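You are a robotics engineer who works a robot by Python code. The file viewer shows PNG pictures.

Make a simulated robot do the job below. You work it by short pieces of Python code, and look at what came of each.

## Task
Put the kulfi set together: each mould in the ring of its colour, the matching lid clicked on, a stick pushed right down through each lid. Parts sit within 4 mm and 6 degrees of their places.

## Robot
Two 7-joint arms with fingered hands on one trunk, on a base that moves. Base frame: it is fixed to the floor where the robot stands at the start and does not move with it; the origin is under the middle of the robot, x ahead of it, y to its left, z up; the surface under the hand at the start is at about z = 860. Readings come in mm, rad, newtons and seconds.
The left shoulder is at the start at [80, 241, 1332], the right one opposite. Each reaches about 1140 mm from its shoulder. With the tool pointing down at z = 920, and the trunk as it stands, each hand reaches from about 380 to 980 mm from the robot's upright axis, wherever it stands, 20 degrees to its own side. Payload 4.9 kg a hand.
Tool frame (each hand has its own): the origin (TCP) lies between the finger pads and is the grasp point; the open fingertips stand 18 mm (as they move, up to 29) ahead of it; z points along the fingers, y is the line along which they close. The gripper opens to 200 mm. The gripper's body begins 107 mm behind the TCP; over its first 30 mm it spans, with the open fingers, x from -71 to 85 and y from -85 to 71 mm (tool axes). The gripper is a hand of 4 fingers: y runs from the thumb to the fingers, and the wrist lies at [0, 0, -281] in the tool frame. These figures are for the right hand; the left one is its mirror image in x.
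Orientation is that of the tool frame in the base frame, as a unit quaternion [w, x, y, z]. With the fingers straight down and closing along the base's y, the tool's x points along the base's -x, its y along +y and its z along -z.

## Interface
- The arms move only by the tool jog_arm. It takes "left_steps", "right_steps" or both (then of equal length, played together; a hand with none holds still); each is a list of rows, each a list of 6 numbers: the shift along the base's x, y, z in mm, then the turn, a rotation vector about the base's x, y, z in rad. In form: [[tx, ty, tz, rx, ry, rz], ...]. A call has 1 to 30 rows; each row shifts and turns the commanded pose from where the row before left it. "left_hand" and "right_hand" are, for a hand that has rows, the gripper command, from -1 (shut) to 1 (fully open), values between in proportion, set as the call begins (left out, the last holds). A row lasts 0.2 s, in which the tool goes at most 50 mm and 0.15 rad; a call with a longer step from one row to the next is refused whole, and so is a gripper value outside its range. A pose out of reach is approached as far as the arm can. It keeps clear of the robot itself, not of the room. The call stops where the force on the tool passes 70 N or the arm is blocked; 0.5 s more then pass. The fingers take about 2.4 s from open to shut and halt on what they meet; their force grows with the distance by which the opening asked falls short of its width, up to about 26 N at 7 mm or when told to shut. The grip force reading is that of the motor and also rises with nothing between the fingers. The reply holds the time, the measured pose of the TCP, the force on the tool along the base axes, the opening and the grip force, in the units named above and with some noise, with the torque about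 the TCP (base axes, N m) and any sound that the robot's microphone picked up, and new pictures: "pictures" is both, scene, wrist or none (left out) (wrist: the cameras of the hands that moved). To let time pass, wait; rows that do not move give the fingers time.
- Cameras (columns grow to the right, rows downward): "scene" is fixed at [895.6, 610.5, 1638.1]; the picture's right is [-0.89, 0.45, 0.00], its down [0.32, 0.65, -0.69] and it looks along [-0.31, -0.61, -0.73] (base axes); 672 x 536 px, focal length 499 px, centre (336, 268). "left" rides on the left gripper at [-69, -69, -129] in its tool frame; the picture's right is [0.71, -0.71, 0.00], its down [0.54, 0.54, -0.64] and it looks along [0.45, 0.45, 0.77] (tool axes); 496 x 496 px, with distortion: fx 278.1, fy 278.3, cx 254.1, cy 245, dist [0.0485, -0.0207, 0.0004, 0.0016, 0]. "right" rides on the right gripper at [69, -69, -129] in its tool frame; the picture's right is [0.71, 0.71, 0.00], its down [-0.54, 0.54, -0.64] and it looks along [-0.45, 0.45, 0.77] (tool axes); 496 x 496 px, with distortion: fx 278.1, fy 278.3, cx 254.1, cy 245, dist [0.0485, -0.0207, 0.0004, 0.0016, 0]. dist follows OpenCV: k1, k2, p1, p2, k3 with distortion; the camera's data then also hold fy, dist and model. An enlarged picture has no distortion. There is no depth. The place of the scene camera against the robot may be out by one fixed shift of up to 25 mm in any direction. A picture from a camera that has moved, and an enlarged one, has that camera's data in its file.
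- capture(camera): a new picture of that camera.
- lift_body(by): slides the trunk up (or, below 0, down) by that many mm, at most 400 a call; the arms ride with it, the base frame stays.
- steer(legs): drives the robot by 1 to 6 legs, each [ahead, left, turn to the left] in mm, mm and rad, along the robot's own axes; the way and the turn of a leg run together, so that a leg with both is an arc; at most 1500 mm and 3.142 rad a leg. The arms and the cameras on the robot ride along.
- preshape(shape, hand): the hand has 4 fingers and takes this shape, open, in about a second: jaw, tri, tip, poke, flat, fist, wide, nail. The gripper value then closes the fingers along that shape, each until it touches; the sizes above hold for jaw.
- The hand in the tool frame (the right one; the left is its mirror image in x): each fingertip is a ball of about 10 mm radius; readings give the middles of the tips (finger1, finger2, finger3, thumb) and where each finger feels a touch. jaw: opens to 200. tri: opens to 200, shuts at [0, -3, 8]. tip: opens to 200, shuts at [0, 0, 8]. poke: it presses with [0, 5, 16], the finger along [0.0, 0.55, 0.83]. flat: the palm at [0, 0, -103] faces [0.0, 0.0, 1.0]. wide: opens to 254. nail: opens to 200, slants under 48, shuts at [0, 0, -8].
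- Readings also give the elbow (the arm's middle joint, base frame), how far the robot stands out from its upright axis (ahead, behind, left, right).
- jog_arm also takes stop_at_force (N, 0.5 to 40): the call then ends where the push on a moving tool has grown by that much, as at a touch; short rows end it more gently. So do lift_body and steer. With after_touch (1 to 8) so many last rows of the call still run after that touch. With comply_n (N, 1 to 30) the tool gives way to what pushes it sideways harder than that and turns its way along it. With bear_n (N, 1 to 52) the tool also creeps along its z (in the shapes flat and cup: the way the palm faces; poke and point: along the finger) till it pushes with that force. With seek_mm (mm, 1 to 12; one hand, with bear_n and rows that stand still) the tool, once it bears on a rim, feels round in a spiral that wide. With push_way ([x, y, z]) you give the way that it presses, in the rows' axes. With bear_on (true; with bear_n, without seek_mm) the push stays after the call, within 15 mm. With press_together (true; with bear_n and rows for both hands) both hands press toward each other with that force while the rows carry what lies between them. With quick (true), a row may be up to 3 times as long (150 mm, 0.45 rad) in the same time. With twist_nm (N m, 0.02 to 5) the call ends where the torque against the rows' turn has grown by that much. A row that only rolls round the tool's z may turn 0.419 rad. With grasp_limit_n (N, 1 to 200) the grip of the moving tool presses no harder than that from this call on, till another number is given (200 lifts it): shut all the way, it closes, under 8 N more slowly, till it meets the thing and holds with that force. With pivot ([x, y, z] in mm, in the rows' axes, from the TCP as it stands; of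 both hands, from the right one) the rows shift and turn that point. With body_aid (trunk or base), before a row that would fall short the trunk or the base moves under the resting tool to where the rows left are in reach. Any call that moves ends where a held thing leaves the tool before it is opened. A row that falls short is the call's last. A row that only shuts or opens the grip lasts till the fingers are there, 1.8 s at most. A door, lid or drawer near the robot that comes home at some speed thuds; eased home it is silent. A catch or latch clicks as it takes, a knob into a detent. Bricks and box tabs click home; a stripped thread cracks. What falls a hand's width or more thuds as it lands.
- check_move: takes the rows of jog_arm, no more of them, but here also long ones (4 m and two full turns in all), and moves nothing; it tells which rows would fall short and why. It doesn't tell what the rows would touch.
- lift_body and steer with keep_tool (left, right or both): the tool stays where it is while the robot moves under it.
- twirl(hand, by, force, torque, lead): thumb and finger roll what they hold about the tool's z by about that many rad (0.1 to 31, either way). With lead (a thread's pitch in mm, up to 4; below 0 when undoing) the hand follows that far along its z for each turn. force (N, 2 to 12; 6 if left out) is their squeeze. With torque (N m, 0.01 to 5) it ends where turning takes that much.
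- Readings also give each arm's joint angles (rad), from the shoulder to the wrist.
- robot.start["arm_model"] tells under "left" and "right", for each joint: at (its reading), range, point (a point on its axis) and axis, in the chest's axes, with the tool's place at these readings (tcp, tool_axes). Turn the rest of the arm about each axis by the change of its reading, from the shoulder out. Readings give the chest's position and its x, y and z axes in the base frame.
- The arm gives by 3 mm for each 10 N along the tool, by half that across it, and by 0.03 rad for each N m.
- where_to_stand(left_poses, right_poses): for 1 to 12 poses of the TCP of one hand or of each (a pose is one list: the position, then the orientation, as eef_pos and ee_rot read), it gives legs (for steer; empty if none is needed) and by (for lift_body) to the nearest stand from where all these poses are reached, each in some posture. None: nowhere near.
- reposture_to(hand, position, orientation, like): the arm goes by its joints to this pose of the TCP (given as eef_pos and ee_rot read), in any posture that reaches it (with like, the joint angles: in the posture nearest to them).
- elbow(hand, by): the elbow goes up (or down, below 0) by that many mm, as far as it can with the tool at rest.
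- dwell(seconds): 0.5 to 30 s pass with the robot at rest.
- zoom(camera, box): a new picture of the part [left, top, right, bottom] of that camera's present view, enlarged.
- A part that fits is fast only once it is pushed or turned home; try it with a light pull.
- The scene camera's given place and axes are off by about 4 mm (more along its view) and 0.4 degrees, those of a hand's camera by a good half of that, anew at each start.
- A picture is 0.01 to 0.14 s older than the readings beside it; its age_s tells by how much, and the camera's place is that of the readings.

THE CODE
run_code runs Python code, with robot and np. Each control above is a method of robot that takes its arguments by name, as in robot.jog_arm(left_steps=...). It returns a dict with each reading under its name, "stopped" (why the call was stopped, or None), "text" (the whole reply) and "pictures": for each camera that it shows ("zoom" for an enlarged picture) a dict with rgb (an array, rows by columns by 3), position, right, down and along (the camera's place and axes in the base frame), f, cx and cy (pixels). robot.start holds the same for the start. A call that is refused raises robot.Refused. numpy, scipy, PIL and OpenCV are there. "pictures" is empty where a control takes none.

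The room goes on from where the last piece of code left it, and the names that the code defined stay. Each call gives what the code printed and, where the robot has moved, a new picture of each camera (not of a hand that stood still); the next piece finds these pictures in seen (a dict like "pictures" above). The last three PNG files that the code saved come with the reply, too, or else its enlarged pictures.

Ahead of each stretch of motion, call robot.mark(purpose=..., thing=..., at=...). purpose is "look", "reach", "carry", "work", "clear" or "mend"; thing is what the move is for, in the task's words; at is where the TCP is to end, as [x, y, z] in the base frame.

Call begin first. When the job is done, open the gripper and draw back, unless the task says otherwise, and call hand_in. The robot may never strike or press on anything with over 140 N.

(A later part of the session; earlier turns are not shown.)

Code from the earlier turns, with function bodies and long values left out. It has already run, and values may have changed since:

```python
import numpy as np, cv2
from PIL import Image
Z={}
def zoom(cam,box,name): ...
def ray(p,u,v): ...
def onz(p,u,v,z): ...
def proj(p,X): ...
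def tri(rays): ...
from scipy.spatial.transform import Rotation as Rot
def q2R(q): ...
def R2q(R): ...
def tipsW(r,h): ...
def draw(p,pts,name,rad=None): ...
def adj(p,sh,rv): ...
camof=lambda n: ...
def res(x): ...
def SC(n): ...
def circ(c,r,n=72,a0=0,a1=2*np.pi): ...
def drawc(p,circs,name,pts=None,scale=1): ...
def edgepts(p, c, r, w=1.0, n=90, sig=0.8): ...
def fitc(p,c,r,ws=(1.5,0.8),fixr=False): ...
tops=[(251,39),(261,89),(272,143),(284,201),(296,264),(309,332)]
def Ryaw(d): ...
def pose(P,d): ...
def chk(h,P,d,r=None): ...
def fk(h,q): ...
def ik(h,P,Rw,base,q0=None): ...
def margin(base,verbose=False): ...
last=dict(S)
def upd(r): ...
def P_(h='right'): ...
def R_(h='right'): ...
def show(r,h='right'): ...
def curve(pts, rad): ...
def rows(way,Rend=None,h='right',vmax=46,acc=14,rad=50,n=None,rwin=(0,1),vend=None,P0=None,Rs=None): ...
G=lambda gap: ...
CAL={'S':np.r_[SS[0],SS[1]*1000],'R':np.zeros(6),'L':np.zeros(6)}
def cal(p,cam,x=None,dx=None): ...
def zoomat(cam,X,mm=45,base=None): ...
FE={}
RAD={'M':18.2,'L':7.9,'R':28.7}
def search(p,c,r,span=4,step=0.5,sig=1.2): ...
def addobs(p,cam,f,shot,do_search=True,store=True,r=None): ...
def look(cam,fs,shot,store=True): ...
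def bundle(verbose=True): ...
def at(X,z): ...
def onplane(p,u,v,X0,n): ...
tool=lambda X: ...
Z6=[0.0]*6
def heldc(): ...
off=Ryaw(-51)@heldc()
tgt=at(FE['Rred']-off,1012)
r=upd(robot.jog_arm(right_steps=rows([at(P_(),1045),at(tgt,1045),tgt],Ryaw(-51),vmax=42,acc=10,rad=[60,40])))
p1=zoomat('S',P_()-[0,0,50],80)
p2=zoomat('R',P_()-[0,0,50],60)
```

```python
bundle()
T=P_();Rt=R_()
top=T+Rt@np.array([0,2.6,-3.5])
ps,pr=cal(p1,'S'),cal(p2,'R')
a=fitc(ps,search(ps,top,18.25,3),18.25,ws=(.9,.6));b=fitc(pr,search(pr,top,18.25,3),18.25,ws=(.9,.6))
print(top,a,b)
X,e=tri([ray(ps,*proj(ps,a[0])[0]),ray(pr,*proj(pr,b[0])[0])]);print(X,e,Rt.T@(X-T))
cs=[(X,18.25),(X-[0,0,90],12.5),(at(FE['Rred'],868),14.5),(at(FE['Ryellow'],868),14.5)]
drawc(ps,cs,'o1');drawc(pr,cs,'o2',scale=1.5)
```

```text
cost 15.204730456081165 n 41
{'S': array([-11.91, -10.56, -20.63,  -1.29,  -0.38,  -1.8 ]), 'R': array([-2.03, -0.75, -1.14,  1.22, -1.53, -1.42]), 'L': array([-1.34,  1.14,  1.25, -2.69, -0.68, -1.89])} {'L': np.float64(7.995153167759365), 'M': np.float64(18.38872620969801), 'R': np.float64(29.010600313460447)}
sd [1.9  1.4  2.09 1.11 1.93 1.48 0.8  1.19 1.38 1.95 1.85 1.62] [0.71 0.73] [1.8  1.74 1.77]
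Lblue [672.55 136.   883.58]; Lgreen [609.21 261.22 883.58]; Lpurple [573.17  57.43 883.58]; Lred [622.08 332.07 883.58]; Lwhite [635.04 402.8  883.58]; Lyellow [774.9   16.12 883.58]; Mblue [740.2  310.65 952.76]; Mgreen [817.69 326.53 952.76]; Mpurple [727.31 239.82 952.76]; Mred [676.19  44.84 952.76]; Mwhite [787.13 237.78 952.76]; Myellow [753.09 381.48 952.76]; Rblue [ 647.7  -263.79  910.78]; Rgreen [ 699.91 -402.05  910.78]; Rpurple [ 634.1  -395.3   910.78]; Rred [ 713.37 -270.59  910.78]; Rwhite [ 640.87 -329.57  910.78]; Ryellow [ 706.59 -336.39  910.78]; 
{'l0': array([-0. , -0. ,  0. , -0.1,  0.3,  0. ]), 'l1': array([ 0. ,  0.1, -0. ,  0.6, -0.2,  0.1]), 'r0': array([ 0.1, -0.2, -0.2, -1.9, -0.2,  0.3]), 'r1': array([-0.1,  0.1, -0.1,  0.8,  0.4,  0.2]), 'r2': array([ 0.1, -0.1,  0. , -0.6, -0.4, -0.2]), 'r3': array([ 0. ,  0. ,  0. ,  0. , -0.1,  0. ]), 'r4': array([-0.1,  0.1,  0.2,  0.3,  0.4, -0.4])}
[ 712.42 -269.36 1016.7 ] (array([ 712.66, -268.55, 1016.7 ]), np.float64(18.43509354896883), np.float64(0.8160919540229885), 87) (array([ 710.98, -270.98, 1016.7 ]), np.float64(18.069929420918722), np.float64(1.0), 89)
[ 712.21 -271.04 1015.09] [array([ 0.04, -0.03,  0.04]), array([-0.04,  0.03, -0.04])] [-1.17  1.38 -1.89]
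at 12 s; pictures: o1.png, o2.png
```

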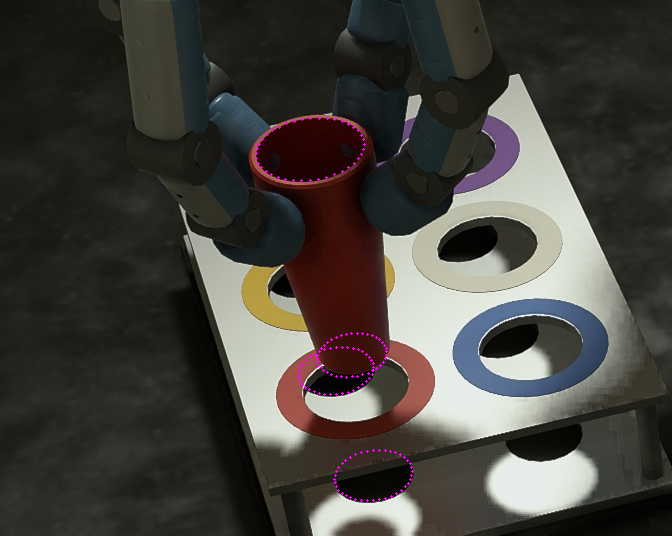

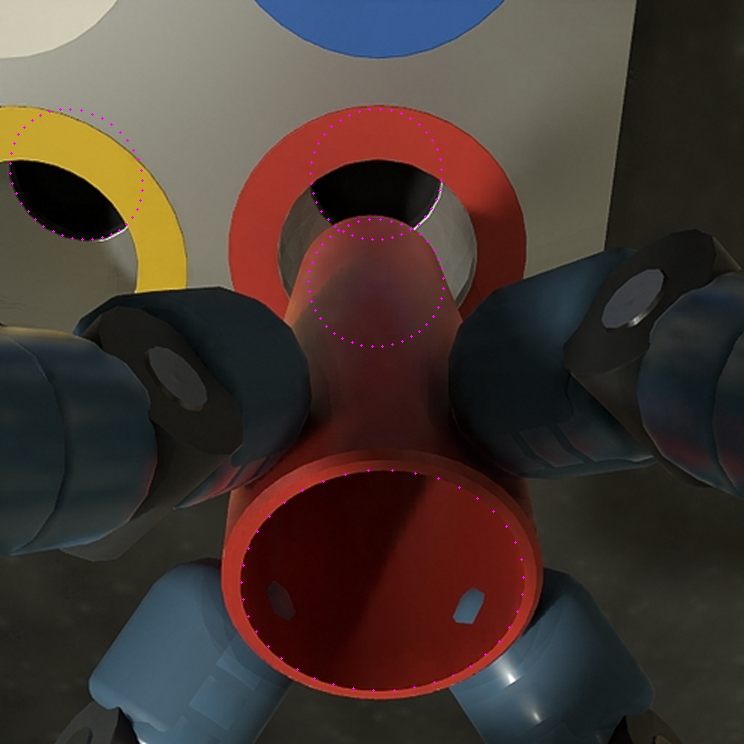

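```python
xy=P_()+[1.9,0.6,0]
robot.mark(purpose='carry',thing='red mould',at=list(at(xy,950)))
r=upd(robot.jog_arm(right_steps=rows([at(xy,1000),at(xy,964)],vmax=16,acc=7,rad=5)))
show(r);print(P_()-at(xy,964))
r=upd(robot.jog_arm(right_steps=rows([at(xy,944)],vmax=3.5,acc=4),stop_at_force=3))
show(r)
p1=zoomat('S',P_()-[0,0,40],80);Image.fromarray(p1['rgb']).save('o1.png')
```

```text
t 13.3 stop: None pos [ 712.5 -270.3  964.9] yaw -50.9 toolz [   -1.81     0.86 -1000.  ] F [-0.2, 0.0, -0.6] M [-0.03, 0.0, -0.01] gap 34.2 gf 9.8
   tips [[27.8, 0.5, 7.9], [0.1, 30.2, 7.7], [-27.0, -0.1, 8.2], [0.4, -24.8, 7.8]]
   | right_touch: [[20.4, 0.1, 8.2], [0.8, 22.8, 8.4], [-20.4, 1.4, 8.3], [-0.7, -18.7, 8.1]]
   | right joints allow a turn about the tool's z of: [3.142, -2.967]
[0.2 0.1 0.9]
t 15.1 stop: stopped in row 6 (right hand): the force on the tool changed by as much as was asked; the commanded pose now lies on the row's line, as far along as the tool got pos [ 712.7 -270.4  949.8] yaw -50.9 toolz [    0.86     1.81 -1000.  ] F [0.6, 0.5, 0.5] M [0.0, 0.01, 0.01] gap 34.1 gf 10.1
   tips [[27.8, 0.5, 7.9], [0.1, 30.2, 7.7], [-28.3, 0.5, 8.2], [0.4, -24.8, 7.8]]
   | right_touch: [[21.3, 0.0, 8.5], [1.3, 23.0, 8.2], [-20.9, 1.0, 7.2], [-0.3, -18.0, 8.1]]
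   | right joints allow a turn about the tool's z of: [3.142, -2.967]
   | stopped in row 6 (right hand): the force on the tool changed by as much as was asked; the commanded pose now lies on the row's line, as far along as the tool got
at 15 s; pictures: scene, right, o1.png
```

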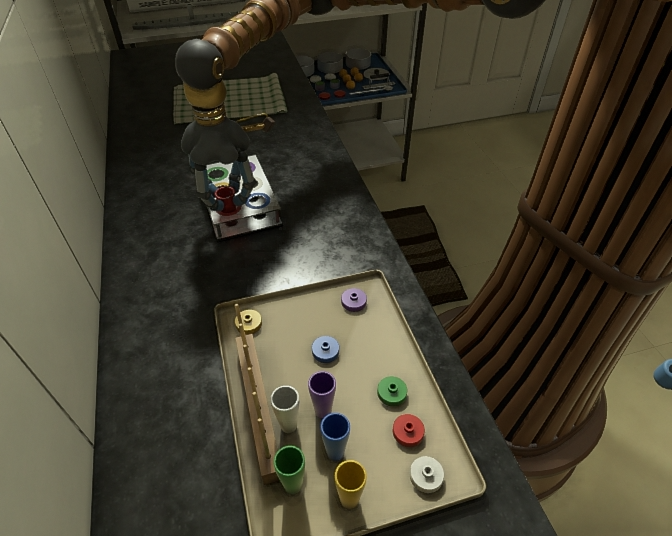

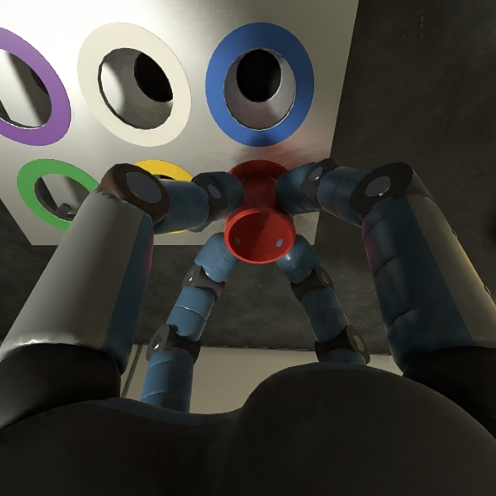

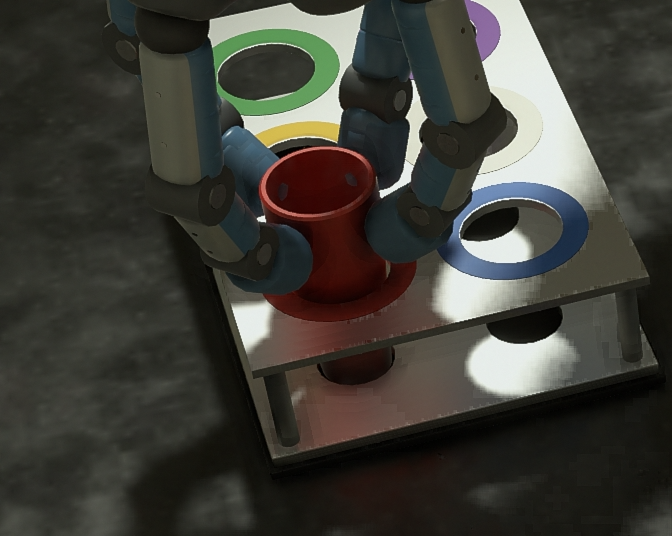

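```python
pr=cal(seen['right'],'R');T=P_();Rt=R_()
print('f1',[tool(onplane(pr,*uv,T-Rt[:,1]*13,Rt[:,1])) for uv in [(378,186),(318,173)]])
p=cal(Z['sticks'],'S')
zs=min(np.arange(995,1025,.5),key=lambda z:np.linalg.norm(onz(p,*tops[-1],z)[:2]-onz(cal(Z['s_m1'],'S'),47,178,897.5)[:2]))
print(zs)
ST=[onz(p,*t,zs) for t in tops];print(np.array(ST))
def fingerpts(g):
    a=(g-34)/29
    K=[(58,-110),(68+9*a,-49-2*a),(48+12*a,-12),(g/2+10,8)]
    pts=[]
    for i in range(3):
        for t in np.linspace(0,1,8): pts.append(np.array(K[i])*(1-t)+np.array(K[i+1])*t)
    return np.array(pts)
def clearance(T,psi,g,obst):
    fp=fingerpts(g);best=(1e9,None)
    for j in range(4):
        a=np.radians(psi+90*j)
        X=np.stack([T[0]+fp[:,0]*np.cos(a),T[1]+fp[:,0]*np.sin(a),T[2]-fp[:,1]],1)
        for nm,c,r in obst:
            dr=np.hypot(X[:,0]-c[0],X[:,1]-c[1])-r;dz=X[:,2]-c[2]
            d=np.where(dz>0,np.hypot(np.maximum(dr,0),dz),dr).min()-14
            if d<best[0]: best=(round(float(d),1),nm)
    return best
left=['purple','blue','yellow','white','green']
for k in list(left):
    left.remove(k)
    ob=[('m'+j,FE['M'+j],20.7) for j in left]+[('s%d'%i,s,3) for i,s in enumerate(ST)]
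    print(k,[(psi,clearance(at(FE['M'+k],950),psi,56,ob)) for psi in range(-90,0,6)])
```

```text
f1 [array([ 66.75, -13.  , -50.2 ]), array([ 50.63, -13.  , -16.71])]
1011.5
[[ 801.06   88.3  1011.5 ]
 [ 808.19  127.3  1011.5 ]
 [ 815.27  166.63 1011.5 ]
 [ 822.26  205.97 1011.5 ]
 [ 829.78  245.34 1011.5 ]
 [ 837.26  284.64 1011.5 ]]
purple [(-90, (-20.9, 'mwhite')), (-84, (-19.2, 'mwhite')), (-78, (-16.0, 'mwhite')), (-72, (-12.8, 'mwhite')), (-66, (-8.0, 'mwhite')), (-60, (-2.9, 'mwhite')), (-54, (2.1, 'mwhite')), (-48, (6.9, 'mwhite')), (-42, (3.8, 'mwhite')), (-36, (-1.2, 'mwhite')), (-30, (-6.3, 'mwhite')), (-24, (-11.2, 'mwhite')), (-18, (-14.6, 'mwhite')), (-12, (-18.2, 'mwhite')), (-6, (-20.5, 'mwhite'))]
blue [(-90, (-9.7, 'myellow')), (-84, (-7.0, 'myellow')), (-78, (-6.5, 'mgreen')), (-72, (-5.8, 'mgreen')), (-66, (-3.9, 'mgreen')), (-60, (-1.1, 'mwhite')), (-54, (-1.0, 'mwhite')), (-48, (0.3, 'mwhite')), (-42, (3.0, 'mwhite')), (-36, (-0.3, 'myellow')), (-30, (-4.9, 'myellow')), (-24, (-8.4, 'myellow')), (-18, (-10.3, 'myellow')), (-12, (-11.5, 'myellow')), (-6, (-11.1, 'myellow'))]
yellow [(-90, (21.8, 'mgreen')), (-84, (24.8, 'mgreen')), (-78, (19.2, 'mgreen')), (-72, (13.8, 'mgreen')), (-66, (8.7, 'mgreen')), (-60, (4.3, 'mgreen')), (-54, (0.8, 'mgreen')), (-48, (-1.4, 'mgreen')), (-42, (-2.4, 'mgreen')), (-36, (-2.1, 'mgreen')), (-30, (-0.6, 'mgreen')), (-24, (2.3, 'mgreen')), (-18, (6.2, 'mgreen')), (-12, (11.0, 'mgreen')), (-6, (16.3, 'mgreen'))]
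white [(-90, (-9.4, 's4')), (-84, (-13.9, 's4')), (-78, (-15.5, 's4')), (-72, (-12.0, 's2')), (-66, (-13.4, 's2')), (-60, (-5.8, 's2')), (-54, (-8.5, 's5')), (-48, (-15.3, 's5')), (-42, (-15.8, 's3')), (-36, (-11.8, 's3')), (-30, (-7.0, 's3')), (-24, (-2.2, 's3')), (-18, (2.4, 's3')), (-12, (-0.7, 's4')), (-6, (-5.0, 's4'))]
green [(-90, (-3.3, 's4')), (-84, (-9.0, 's4')), (-78, (-8.3, 's4')), (-72, (-11.3, 's5')), (-66, (-16.2, 's5')), (-60, (-13.0, 's5')), (-54, (-8.2, 's5')), (-48, (-3.5, 's5')), (-42, (1.1, 's5')), (-36, (5.4, 's5')), (-30, (9.5, 's5')), (-24, (13.5, 's5')), (-18, (14.8, 's5')), (-12, (10.9, 's5')), (-6, (4.0, 's4'))]
at 15 s; pictures: none, as the robot has not moved
```

```python
import itertools, functools
@functools.lru_cache(None)
def bestpsi(k,rest):
    ob=[('m'+j,FE['M'+j],20.7) for j in rest]+[('s%d'%i,s,3) for i,s in enumerate(ST)]
    c=[(clearance(at(FE['M'+k],951),psi,54,ob),psi) for psi in range(-94,-4,2)]
    return max(c,key=lambda x:min(x[0][0],10)-abs(x[1]+51)*0.02)
out=[]
for perm in itertools.permutations(['purple','blue','yellow','white','green']):
    cs=[bestpsi(k,tuple(sorted(perm[i+1:]))) for i,k in enumerate(perm)]
    out.append((sum(min(c[0][0],10) for c in cs)-0.02*sum(abs(c[1]+51) for c in cs),perm,cs))
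out.sort(key=lambda x:-x[0])
for o in out[:6]:print(o)
```

```text
(36.96, ('purple', 'white', 'blue', 'green', 'yellow'), [((6.9, 'mwhite'), -48), ((2.4, 's3'), -18), ((9.2, 'mgreen'), -48), ((10.1, 'myellow'), -14), ((37.3, 's5'), -52)])
(36.92, ('purple', 'white', 'blue', 'yellow', 'green'), [((6.9, 'mwhite'), -48), ((2.4, 's3'), -18), ((9.2, 'mgreen'), -48), ((11.1, 'mgreen'), -68), ((10.8, 's5'), -28)])
(35.839999999999996, ('purple', 'yellow', 'white', 'green', 'blue'), [((6.9, 'mwhite'), -48), ((8.0, 'mgreen'), -64), ((2.4, 's3'), -18), ((10.8, 's5'), -28), ((27.4, 's4'), -52)])
(35.839999999999996, ('purple', 'white', 'yellow', 'green', 'blue'), [((6.9, 'mwhite'), -48), ((2.4, 's3'), -18), ((8.0, 'mgreen'), -64), ((10.8, 's5'), -28), ((27.4, 's4'), -52)])
(35.839999999999996, ('yellow', 'purple', 'white', 'green', 'blue'), [((8.0, 'mgreen'), -64), ((6.9, 'mwhite'), -48), ((2.4, 's3'), -18), ((10.8, 's5'), -28), ((27.4, 's4'), -52)])
(35.76, ('purple', 'yellow', 'white', 'blue', 'green'), [((6.9, 'mwhite'), -48), ((8.0, 'mgreen'), -64), ((2.4, 's3'), -18), ((10.9, 'mgreen'), -46), ((10.8, 's5'), -28)])
at 15 s; pictures: none, as the robot has not moved
```

```python
def go(way,psi=None,purpose=None,thing=None,hand=None,pre=0,verbose=True,kw={},**k):
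    if purpose: robot.mark(purpose=purpose,thing=thing,at=[float(round(a,1)) for a in way[-1]])
    Rend=None if psi is None else (Ryaw(psi) if np.isscalar(psi) else psi)
    rr=[Z6]*pre+rows(way,Rend,**k)
    assert len(rr)<=30,len(rr)
    a=dict(right_steps=rr,**kw)
    if hand is not None: a['right_hand']=hand
    r=upd(robot.jog_arm(**a))
    if verbose: show(r);print('   err',P_()-way[-1],'rows',len(rr))
    return r
def must(r):
    if r['stopped']: raise RuntimeError(r['stopped'])
must(go([at(P_(),985)],None,'clear','red mould',hand=G(54),pre=1,vmax=20,acc=10))
a=look('S',['Rblue'],'S',store=False)
X=FE['Mpurple']
must(go([at(P_(),1040),at(X,1040),at(X,985)],-48,'reach','purple mould',vmax=46,acc=12,rad=[50,45]))
o=look('R',['Mpurple','Mwhite','Mblue','Mgreen'],'r5')
p1=robot.zoom(camera='right',box=[150,150,400,400])['pictures']['zoom']
drawc(cal(p1,'R'),[],'o1',pts=np.array(ST),scale=1.5)
p2=zoomat('S',at(FE['Rred'],930),70)
drawc(cal(p2,'S'),[(at(FE['Rred'],952.3),18.3)],'o2')
```

```text
t 17.9 stop: None pos [ 710.8 -272.2  982.8] yaw -50.9 toolz [   -1.81     0.86 -1000.  ] F [-0.6, -0.2, -1.0] M [-0.02, 0.02, -0.05] gap 54.8 gf 0.1
   tips [[37.3, -0.5, 7.4], [-0.6, 37.3, 7.9], [-37.5, -0.2, 8.4], [-0.5, -35.9, 8.2]]
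   | right joints allow a turn about the tool's z of: [2.967, -2.967]
   err [-1.9 -1.8 -2.2] rows 5
S S Rblue [ 647.65 -263.83  910.78] [-0.06 -0.04  0.  ] r 29.02 inl 0.97 n 89 
t 22.3 stop: None pos [729.2 239.4 987.1] yaw -48.3 toolz [   4.66   -4.28 -999.98] F [0.2, -0.1, -0.7] M [0.01, -0.03, -0.03] gap 54.8 gf 0.1
   tips [[37.3, -0.5, 7.4], [-0.6, 37.3, 7.9], [-37.5, -0.2, 8.4], [-0.5, -35.9, 8.2]]
   | right joints allow a turn about the tool's z of: [2.443, -3.665]
   err [ 1.89 -0.42  2.1 ] rows 17
R r5 Mpurple [726.84 240.3  952.76] [-0.47  0.48  0.  ] r 18.41 inl 1.00 n 90 
R r5 Mwhite [786.47 238.31 952.76] [-0.66  0.53  0.  ] r 18.40 inl 0.83 n 84 
R r5 Mblue [739.56 310.96 952.76] [-0.64  0.31  0.  ] r 18.33 inl 0.92 n 48 
R r5 Mgreen [816.66 326.83 952.76] [-1.03  0.31  0.  ] r 18.35 inl 0.97 n 89
at 22 s; pictures: scene, right, o1.png, o2.png
```

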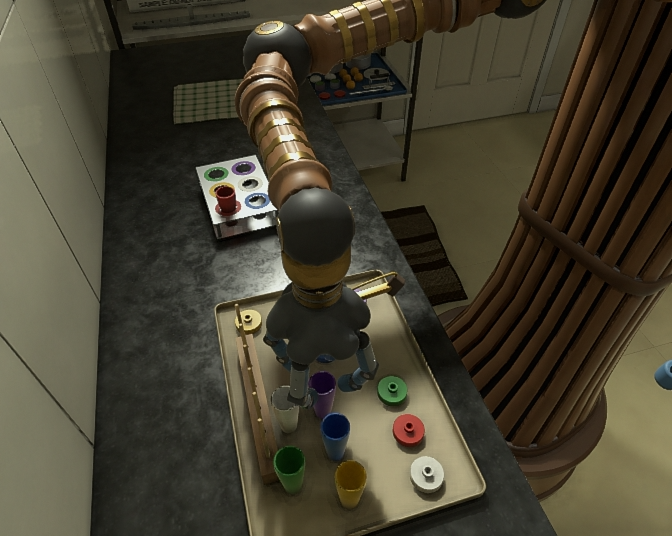

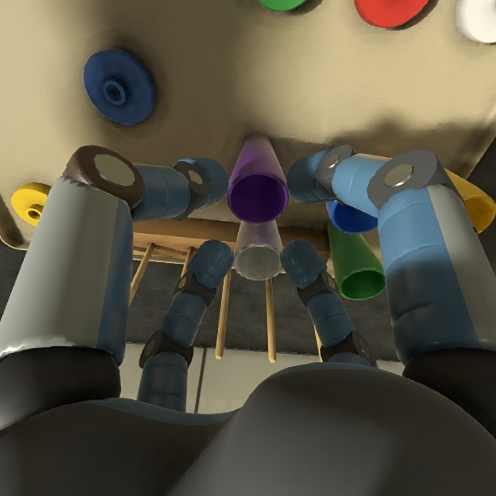

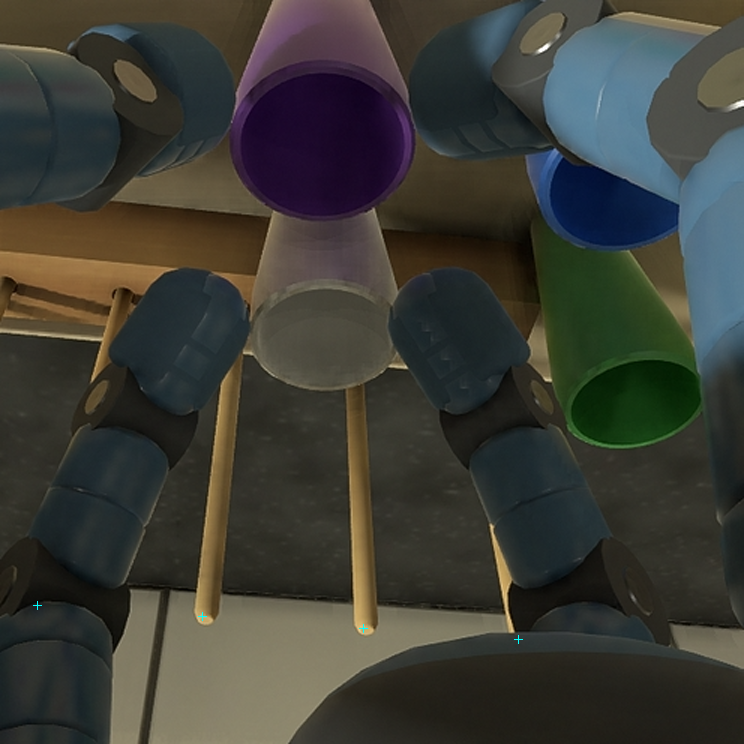

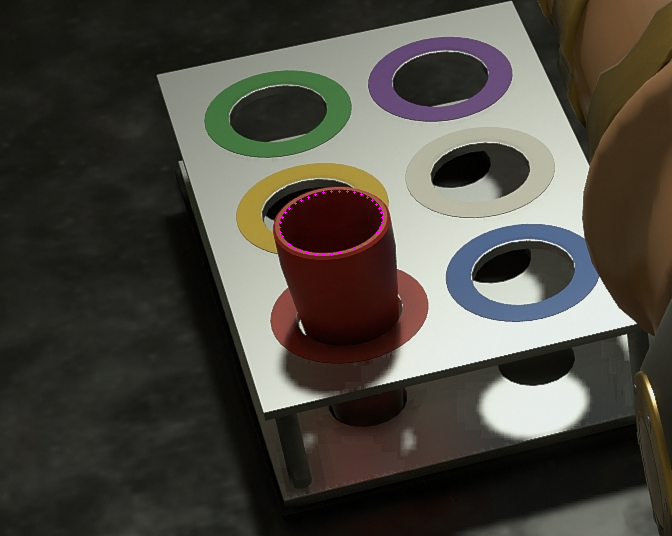

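```python
bundle(False);print(CAL,RAD)
def grip(lim,thing=None):
    r=upd(robot.jog_arm(right_steps=[Z6],right_hand=-1,grasp_limit_n=lim));show(r);return r
def pick_mould(k,psi,X=None):
    X=FE['M'+k] if X is None else X
    must(go([at(X,P_()[2]-10),at(X,950)],psi,'reach',k+' mould',vmax=16,acc=7,rad=8))
    grip(10)
    assert 30<last['right_finger_gap']<40
def carry_mould(k,via=(),zup=1075):
    off=Ryaw(-51)@heldc();t=FE['R'+k]-off
    must(go([at(P_(),zup)]+list(via)+[at(t,zup-10),at(t,1010)],-51,'carry',k+' mould',vmax=46,acc=10,rad=[35]+[80]*len(via)+[18]))
def held_mould(k):
    T=P_();Rt=R_();top=T+Rt@(heldc()+[0,0,-2.5])
    p1=zoomat('S',T-[0,0,50],80);p2=zoomat('R',T-[0,0,50],60)
    ps,pr=cal(p1,'S'),cal(p2,'R')
    a=fitc(ps,search(ps,top,18.35,3),18.35,ws=(.9,.6));b=fitc(pr,search(pr,top,18.35,3),18.35,ws=(.9,.6))
    X,e=tri([ray(ps,*proj(ps,a[0])[0]),ray(pr,*proj(pr,b[0])[0])])
    print('top',X,'res',e[0],'in tool',Rt.T@(X-T),'fingers',heldc(),a[1:],b[1:],'ring-top',FE['R'+k]-X)
    cs=[(X,18.35),(X-[0,0,90],12.5),(FE['R'+k],29)]
    drawc(ps,cs,'o1');drawc(pr,cs,'o2',scale=1.4)
    return X
pick_mould('purple',-48)
carry_mould('purple')
o=look('R',['Rpurple','Rwhite','Rgreen'],'r6')
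X=held_mould('purple')
```

```text
{'S': array([-12.4 ,  -9.89, -20.48,  -1.44,  -0.54,  -1.15]), 'R': array([-2.15, -0.89, -1.24,  0.68, -0.99, -1.5 ]), 'L': array([-1.32,  1.29,  1.4 , -3.08, -0.6 , -2.01])} {'M': np.float64(18.398978558578126), 'L': np.float64(7.9984125126714325), 'R': np.float64(29.024412500122278)}
t 23.6 stop: None pos [727.  240.6 950.2] yaw -47.9 toolz [  -4.26   -4.67 -999.98] F [-0.6, 0.0, -0.5] M [0.02, -0.04, 0.03] gap 54.8 gf 0.1
   tips [[37.3, -0.5, 7.4], [-0.6, 37.3, 7.9], [-37.5, -0.2, 8.4], [-0.5, -35.9, 8.2]]
   | right joints allow a turn about the tool's z of: [2.618, -3.665]
   err [-0.1   0.47  0.2 ] rows 5
t 25.0 stop: None pos [725.4 241.7 949.6] yaw -47.9 toolz [  -4.26   -4.67 -999.98] F [0.9, 0.3, 0.7] M [0.01, -0.01, 0.0] gap 36.9 gf 10.0
   tips [[27.6, -0.2, 8.1], [0.4, 26.2, 7.9], [-27.9, 0.2, 8.2], [-0.1, -28.6, 8.6]]
   | left_mean force: [-0.09, 0.02, -0.15]
   | right_mean force: [-0.12, 0.04, 0.28]
   | right_touch: [[19.6, -0.5, 8.0], [1.2, 19.6, 8.6], [-20.9, 0.4, 7.9], [-0.7, -20.5, 7.4]]
   | right joints allow a turn about the tool's z of: [2.618, -3.665]
t 30.6 stop: None pos [ 637.7 -393.  1010.8] yaw -50.8 toolz [   5.24    6.37 -999.97] F [-0.3, 0.0, -0.3] M [-0.01, -0.01, 0.04] gap 36.4 gf 9.5
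   tips [[27.6, -0.2, 8.1], [0.4, 26.7, 8.6], [-27.9, 0.2, 8.2], [-0.1, -28.6, 8.6]]
   | right_touch: [[20.2, -0.7, 7.9], [0.9, 19.1, 8.9], [-20.6, 0.9, 7.6], [-1.8, -21.3, 7.8]]
   | right joints allow a turn about the tool's z of: [3.142, -2.793]
   err [2.64 1.59 0.8 ] rows 22
R r6 Rpurple [ 633.48 -394.07  910.63] [-0.74  1.39  0.  ] r 28.92 inl 0.93 n 59 
R r6 Rwhite [ 640.36 -328.48  910.63] [-0.59  1.2   0.  ] r 29.00 inl 0.95 n 60 
R r6 Rgreen [ 699.45 -404.94  910.63] [-0.61 -2.76  0.  ] r 29.23 inl 0.54 n 26 BAD
top [ 637.   -394.56 1013.08] res [-0.38  0.29 -0.32] in tool [-0.76 -1.51 -2.29] fingers [-0.15 -0.95  0.  ] (np.float64(18.31532479923684), np.float64(0.9438202247191011), 89) (np.float64(18.346419136541183), np.float64(1.0), 90) ring-top [  -2.78   -0.9  -102.45]
at 31 s; pictures: scene, right, o1.png, o2.png
```

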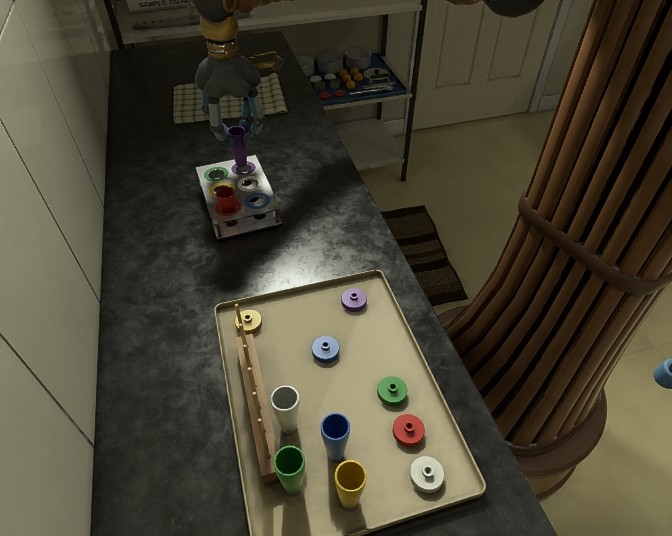

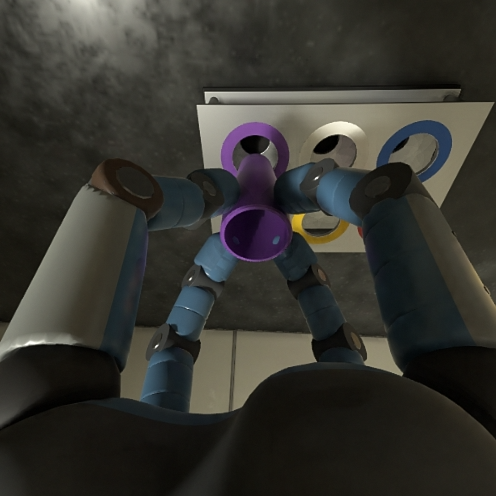

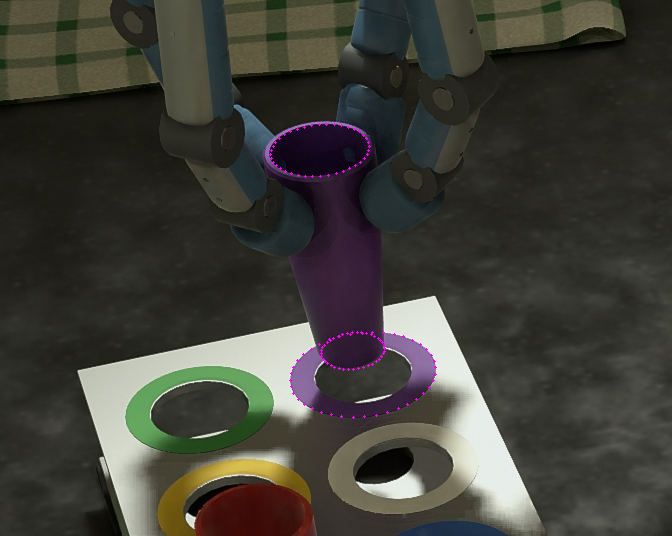

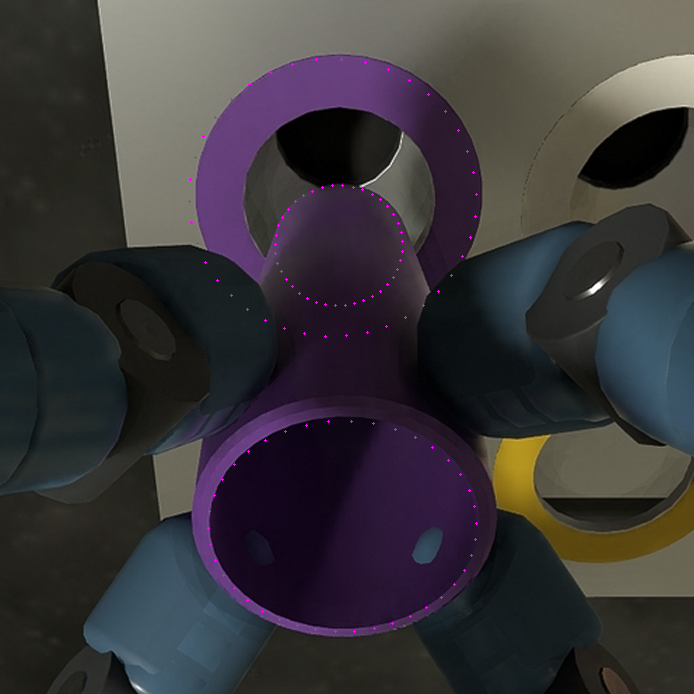

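```python
def set_mould(k,d):
    xy=P_()+[d[0],d[1],0]
    must(go([at(xy,P_()[2]-10),at(xy,962)],None,'carry',k+' mould',vmax=16,acc=7,rad=5))
    r=go([at(xy,945)],None,vmax=3.5,acc=4,kw=dict(stop_at_force=3))
    p1=zoomat('S',P_()-[0,0,40],80);Image.fromarray(p1['rgb']).save('o1.png')
set_mould('purple',(-3.2,-0.2))
```

```text
t 31.8 stop: None pos [ 635.1 -394.   962.3] yaw -50.8 toolz [   5.24    6.37 -999.97] F [0.4, 0.7, -0.7] M [0.0, 0.01, -0.01] gap 36.6 gf 9.5
   tips [[27.6, -0.2, 8.1], [-0.1, 27.4, 8.6], [-28.2, 1.2, 8.0], [-0.1, -28.6, 8.6]]
   | right_touch: [[20.4, -0.8, 8.0], [1.3, 20.0, 7.3], [-21.3, 1.7, 8.0], [-1.0, -21.2, 7.8]]
   | right joints allow a turn about the tool's z of: [3.316, -2.793]
   err [ 0.6 -0.8  0.3] rows 5
t 33.5 stop: stopped in row 6 (right hand): the force on the tool changed by as much as was asked; the commanded pose now lies on the row's line, as far along as the tool got pos [ 634.1 -393.5  949.3] yaw -50.8 toolz [   5.24    6.37 -999.97] F [0.9, 0.8, 0.2] M [0.01, 0.02, -0.01] gap 36.6 gf 9.9
   tips [[27.6, -0.2, 8.1], [-0.1, 27.4, 8.6], [-28.1, 0.4, 7.6], [-0.1, -28.6, 8.6]]
   | right_touch: [[19.6, -0.9, 7.7], [0.1, 19.6, 8.4], [-21.0, 1.5, 8.0], [-0.8, -20.1, 8.1]]
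   | right joints allow a turn about the tool's z of: [3.316, -2.793]
   | stopped in row 6 (right hand): the force on the tool changed by as much as was asked; the commanded pose now lies on the row's line, as far along as the tool got
   err [-0.4 -0.3  4.3] rows 6
at 34 s; pictures: scene, right, o1.png
```

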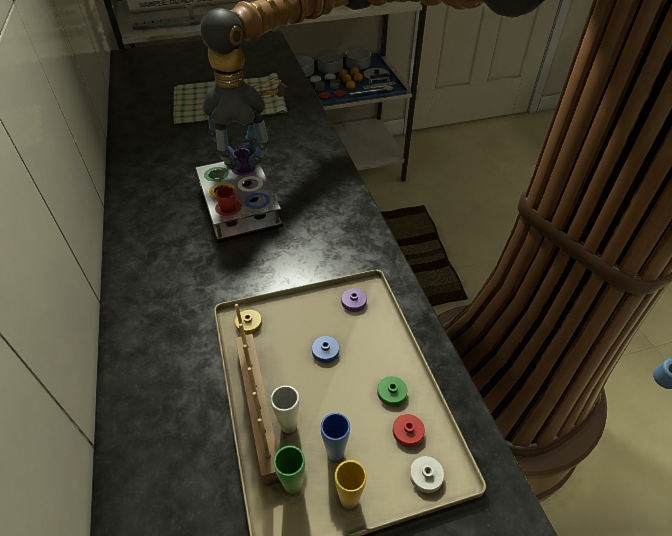

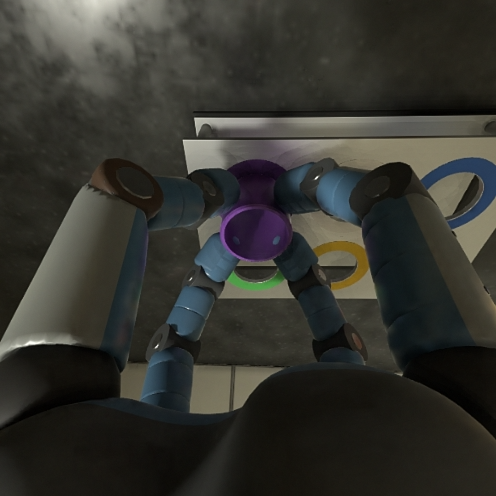

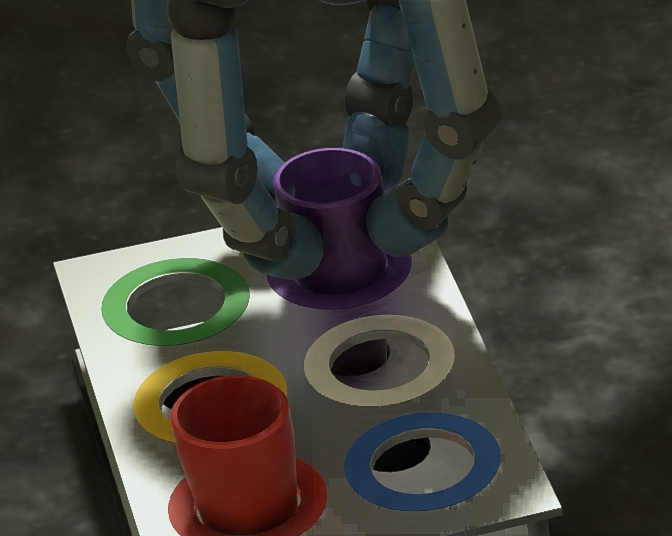

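```python
CMD={'R':Rot.from_matrix(R_()),'P':P_()}
def go(way,psi=None,purpose=None,thing=None,hand=None,pre=0,verbose=True,kw={},meas=False,post=0,**k):
    if purpose: robot.mark(purpose=purpose,thing=thing,at=[float(round(a,1)) for a in way[-1]])
    Rend=None if psi is None else (Ryaw(psi) if np.isscalar(psi) else psi)
    P0=P_() if meas else CMD['P']
    way=[np.array(w,float) for w in way]
    rr=[Z6]*pre+rows(way,Rend,P0=P0,Rs=CMD['R'].as_matrix(),**k)+[Z6]*post
    assert len(rr)<=30,len(rr)
    a=dict(right_steps=rr,**kw)
    if hand is not None: a['right_hand']=hand
    r=upd(robot.jog_arm(**a))
    Rc=CMD['R'] if Rend is None else Rot.from_matrix(Rend)
    e=(Rot.from_matrix(R_())*Rc.inv()).as_rotvec()
    CMD['R']=Rot.from_rotvec(e*0.25)*Rc
    Pc=CMD['P']+way[-1]-P0
    CMD['P']=P_() if (r['stopped'] or kw.get('bear_n')) else Pc+0.25*(P_()-Pc)
    if verbose: show(r);print('   err',P_()-way[-1],'rows',len(rr))
    return r
def release(k,z=985,g=54):
    must(go([at(CMD['P'],z)],None,'clear',k,hand=G(g),pre=1,vmax=20,acc=10,verbose=False))
release('purple mould')
X=FE['Mwhite']
must(go([at(P_(),1075),at(X,1080),at(X,1042)],-17,'reach','white mould',vmax=46,acc=12,rad=[70,30],rwin=(0.1,0.9)))
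o=look('R',['Mwhite','Mblue','Mgreen','Myellow'],'r7')
p1=robot.zoom(camera='right',box=[130,130,380,380])['pictures']['zoom']
drawc(cal(p1,'R'),[],'o1',pts=np.array(ST),scale=1.5)
p2=zoomat('S',at(X,1020),90);drawc(cal(p2,'S'),[],'o2',pts=np.array(ST))
```

```text
t 40.9 stop: None pos [ 786.3  238.4 1041.4] yaw -17.1 toolz [  -2.57   -3.66 -999.99] F [-0.9, -0.1, 0.2] M [-0.02, -0.02, -0.01] gap 54.3 gf 0.1
   tips [[36.6, -0.2, 7.7], [0.3, 37.2, 7.9], [-37.3, 0.2, 7.9], [0.4, -37.4, 8.0]]
   | right joints allow a turn about the tool's z of: [2.967, -2.967]
   err [-0.64  0.28 -0.6 ] rows 20
R r7 Mwhite [787.25 238.77 952.6 ] [0.31 0.65 0.  ] r 18.40 inl 0.93 n 90 
R r7 Mblue [740.2  311.61 952.6 ] [0.28 0.64 0.  ] r 18.26 inl 0.97 n 37 
R r7 Mgreen [817.74 327.34 952.6 ] [0.34 0.41 0.  ] r 18.39 inl 0.97 n 75 
R r7 Myellow [754.63 377.2  952.6 ] [ 1.85 -4.67  0.  ] r 18.34 inl 0.71 n 14 BAD
at 41 s; pictures: scene, right, o1.png, o2.png
```

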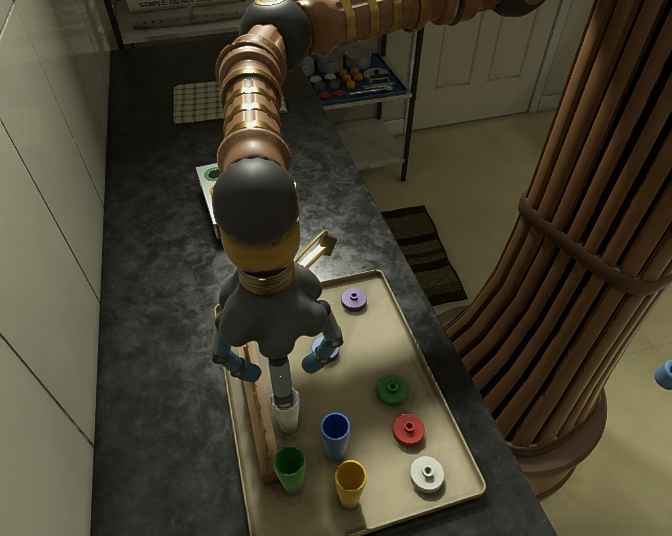

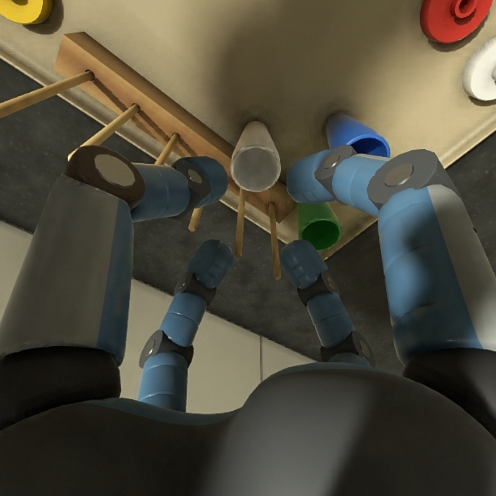

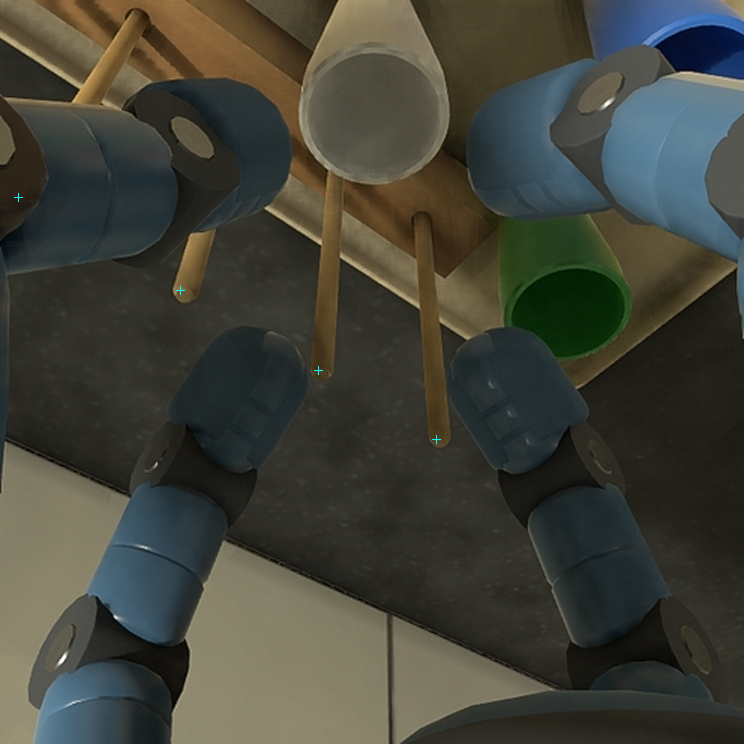

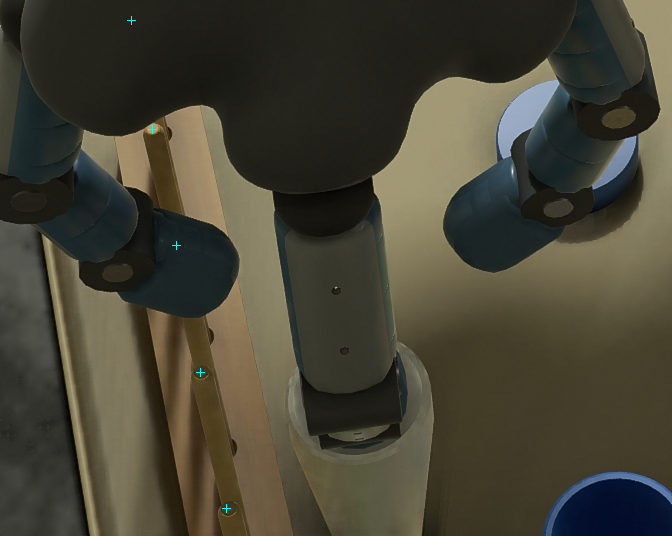

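```python
X=FE['Mwhite']+[0.3,0.6,0]
must(go([at(X,1030),at(X,950)],-17.5,'reach','white mould',vmax=16,acc=7,rad=8))
p2=zoomat('S',at(X,990),90);drawc(cal(p2,'S'),[],'o2',pts=np.array(ST))
grip(10)
```

```text
t 43.0 stop: None pos [787.  236.  949.2] yaw -17.7 toolz [  -3.64    2.59 -999.99] F [-0.1, -0.2, 0.2] M [-0.03, -0.02, -0.01] gap 54.3 gf 0.1
   tips [[36.6, -0.2, 7.7], [0.3, 37.2, 7.9], [-37.3, 0.2, 7.9], [0.4, -37.4, 8.0]]
   | right joints allow a turn about the tool's z of: [3.142, -2.967]
   err [-0.24 -2.72 -0.8 ] rows 8
t 44.3 stop: None pos [786.9 236.2 949.1] yaw -17.7 toolz [  -3.64    2.59 -999.99] F [-0.7, 0.5, -0.1] M [-0.01, -0.03, 0.0] gap 35.9 gf 7.4
   tips [[27.9, -0.1, 8.0], [-1.0, 28.4, 8.0], [-26.9, -0.3, 7.7], [0.8, -27.3, 8.3]]
   | left_mean force: [0.09, 0.22, 0.29]
   | right_mean force: [0.13, -0.03, 0.18]
   | right_touch: [[20.0, 0.1, 8.2], [0.0, 20.9, 8.2], [-20.1, 0.9, 8.2], [-0.3, -18.8, 8.0]]
   | right joints allow a turn about the tool's z of: [3.142, -2.967]
at 44 s; pictures: scene, right, o2.png
```

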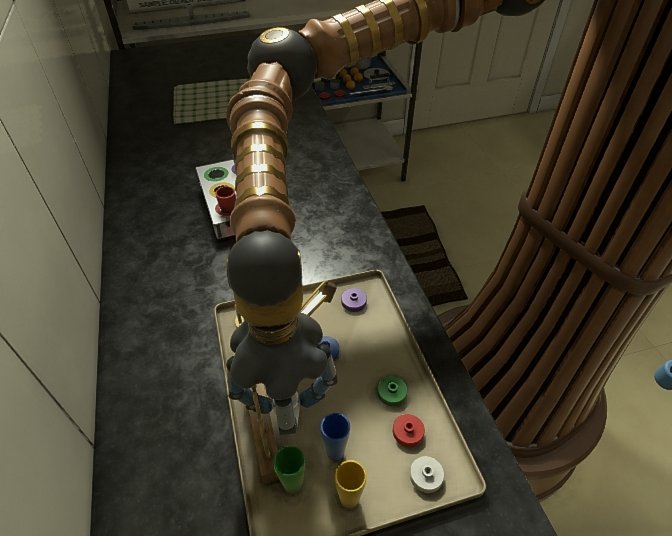

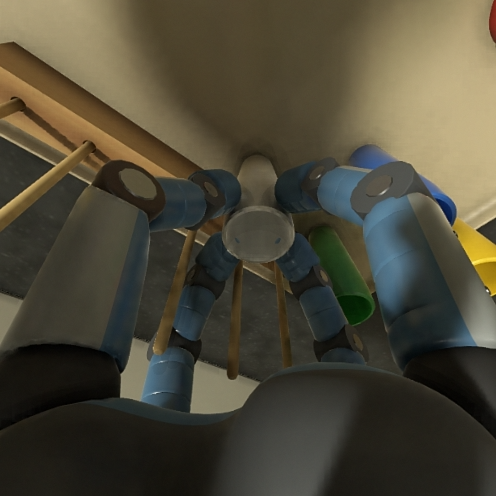

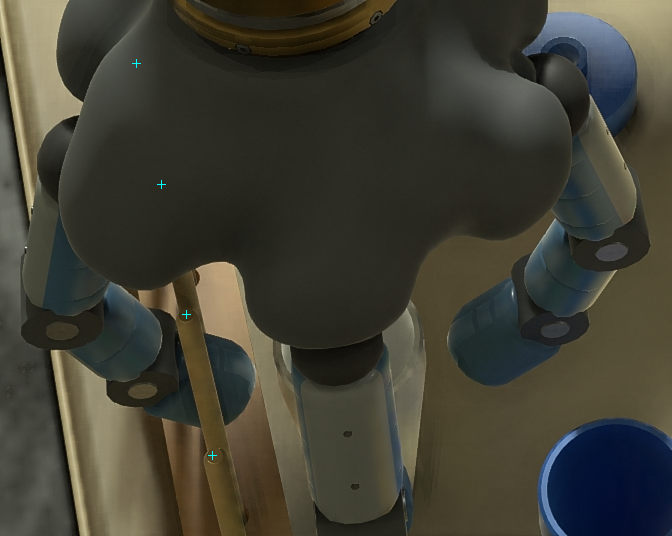

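```python
def carry_mould(k,via=(),zup=1080):
    off=Ryaw(-51)@heldc();t=FE['R'+k]-off
    must(go([at(P_(),zup)]+list(via)+[at(t,1070),at(t,1010)],-51,'carry',k+' mould',vmax=46,acc=10,rad=[38]+[80]*len(via)+[20],rwin=(0.2,0.85)))
def ringshift(names):
    o=look('R',['R'+n for n in names],'x',store=False)
    d=[v[0]-FE[f] for f,v in o.items() if v[2]]
    return np.median(d,0)
def held_mould(k,sh):
    T=P_();Rt=R_();top=T+Rt@(heldc()+[0,0,-2.5])
    p1=zoomat('S',T-[0,0,50],80);p2=zoomat('R',T-[0,0,50],60)
    ps,pr=cal(p1,'S'),adj(cal(p2,'R'),-sh,np.zeros(3))
    a=fitc(ps,search(ps,top,18.35,3),18.35,ws=(.9,.6));b=fitc(pr,search(pr,top,18.35,3),18.35,ws=(.9,.6))
    X,e=tri([ray(ps,*proj(ps,a[0])[0]),ray(pr,*proj(pr,b[0])[0])])
    print('top',X,'res',e[0],'in tool',Rt.T@(X-T),'fingers',heldc(),a[1:],b[1:],'ring-top',FE['R'+k]-X)
    cs=[(X,18.35),(X-[0,0,90],12.5),(FE['R'+k],29)]
    drawc(ps,cs,'o1');drawc(pr,cs,'o2',scale=1.4)
    return X
carry_mould('white',via=[np.array([730,130,1082.])])
sh=ringshift(['white','blue']);X=held_mould('white',sh)
```

```text
t 49.5 stop: None pos [ 640.6 -330.7 1008.4] yaw -50.7 toolz [  -6.18   -3.71 -999.97] F [-0.3, 0.2, -1.1] M [0.0, -0.02, 0.02] gap 35.2 gf 10.1
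   tips [[28.3, 0.4, 6.9], [-1.0, 28.4, 8.0], [-26.9, -0.3, 7.7], [0.0, -26.0, 8.1]]
   | right_touch: [[19.0, 0.8, 6.8], [0.4, 20.4, 8.5], [-19.9, -1.1, 8.2], [0.3, -18.9, 8.2]]
   | right joints allow a turn about the tool's z of: [2.967, -2.967]
   err [-0.23 -0.29 -1.6 ] rows 21
R x Rwhite [ 641.4  -328.11  910.63] [0.45 1.57 0.  ] r 29.09 inl 0.92 n 53 
R x Rblue [ 648.01 -262.18  910.63] [0.26 1.68 0.  ] r 29.11 inl 0.94 n 54 
top [ 640.68 -331.3  1012.5 ] res [ 0.32 -0.26  0.27] in tool [-0.51 -0.35 -4.1 ] fingers [0.7 1.2 0. ] (np.float64(18.76860696357905), np.float64(0.6521739130434783), 46) (np.float64(18.77875948154163), np.float64(0.9888888888888889), 90) ring-top [   0.27    1.62 -101.88]
at 50 s; pictures: scene, right, o1.png, o2.png
```

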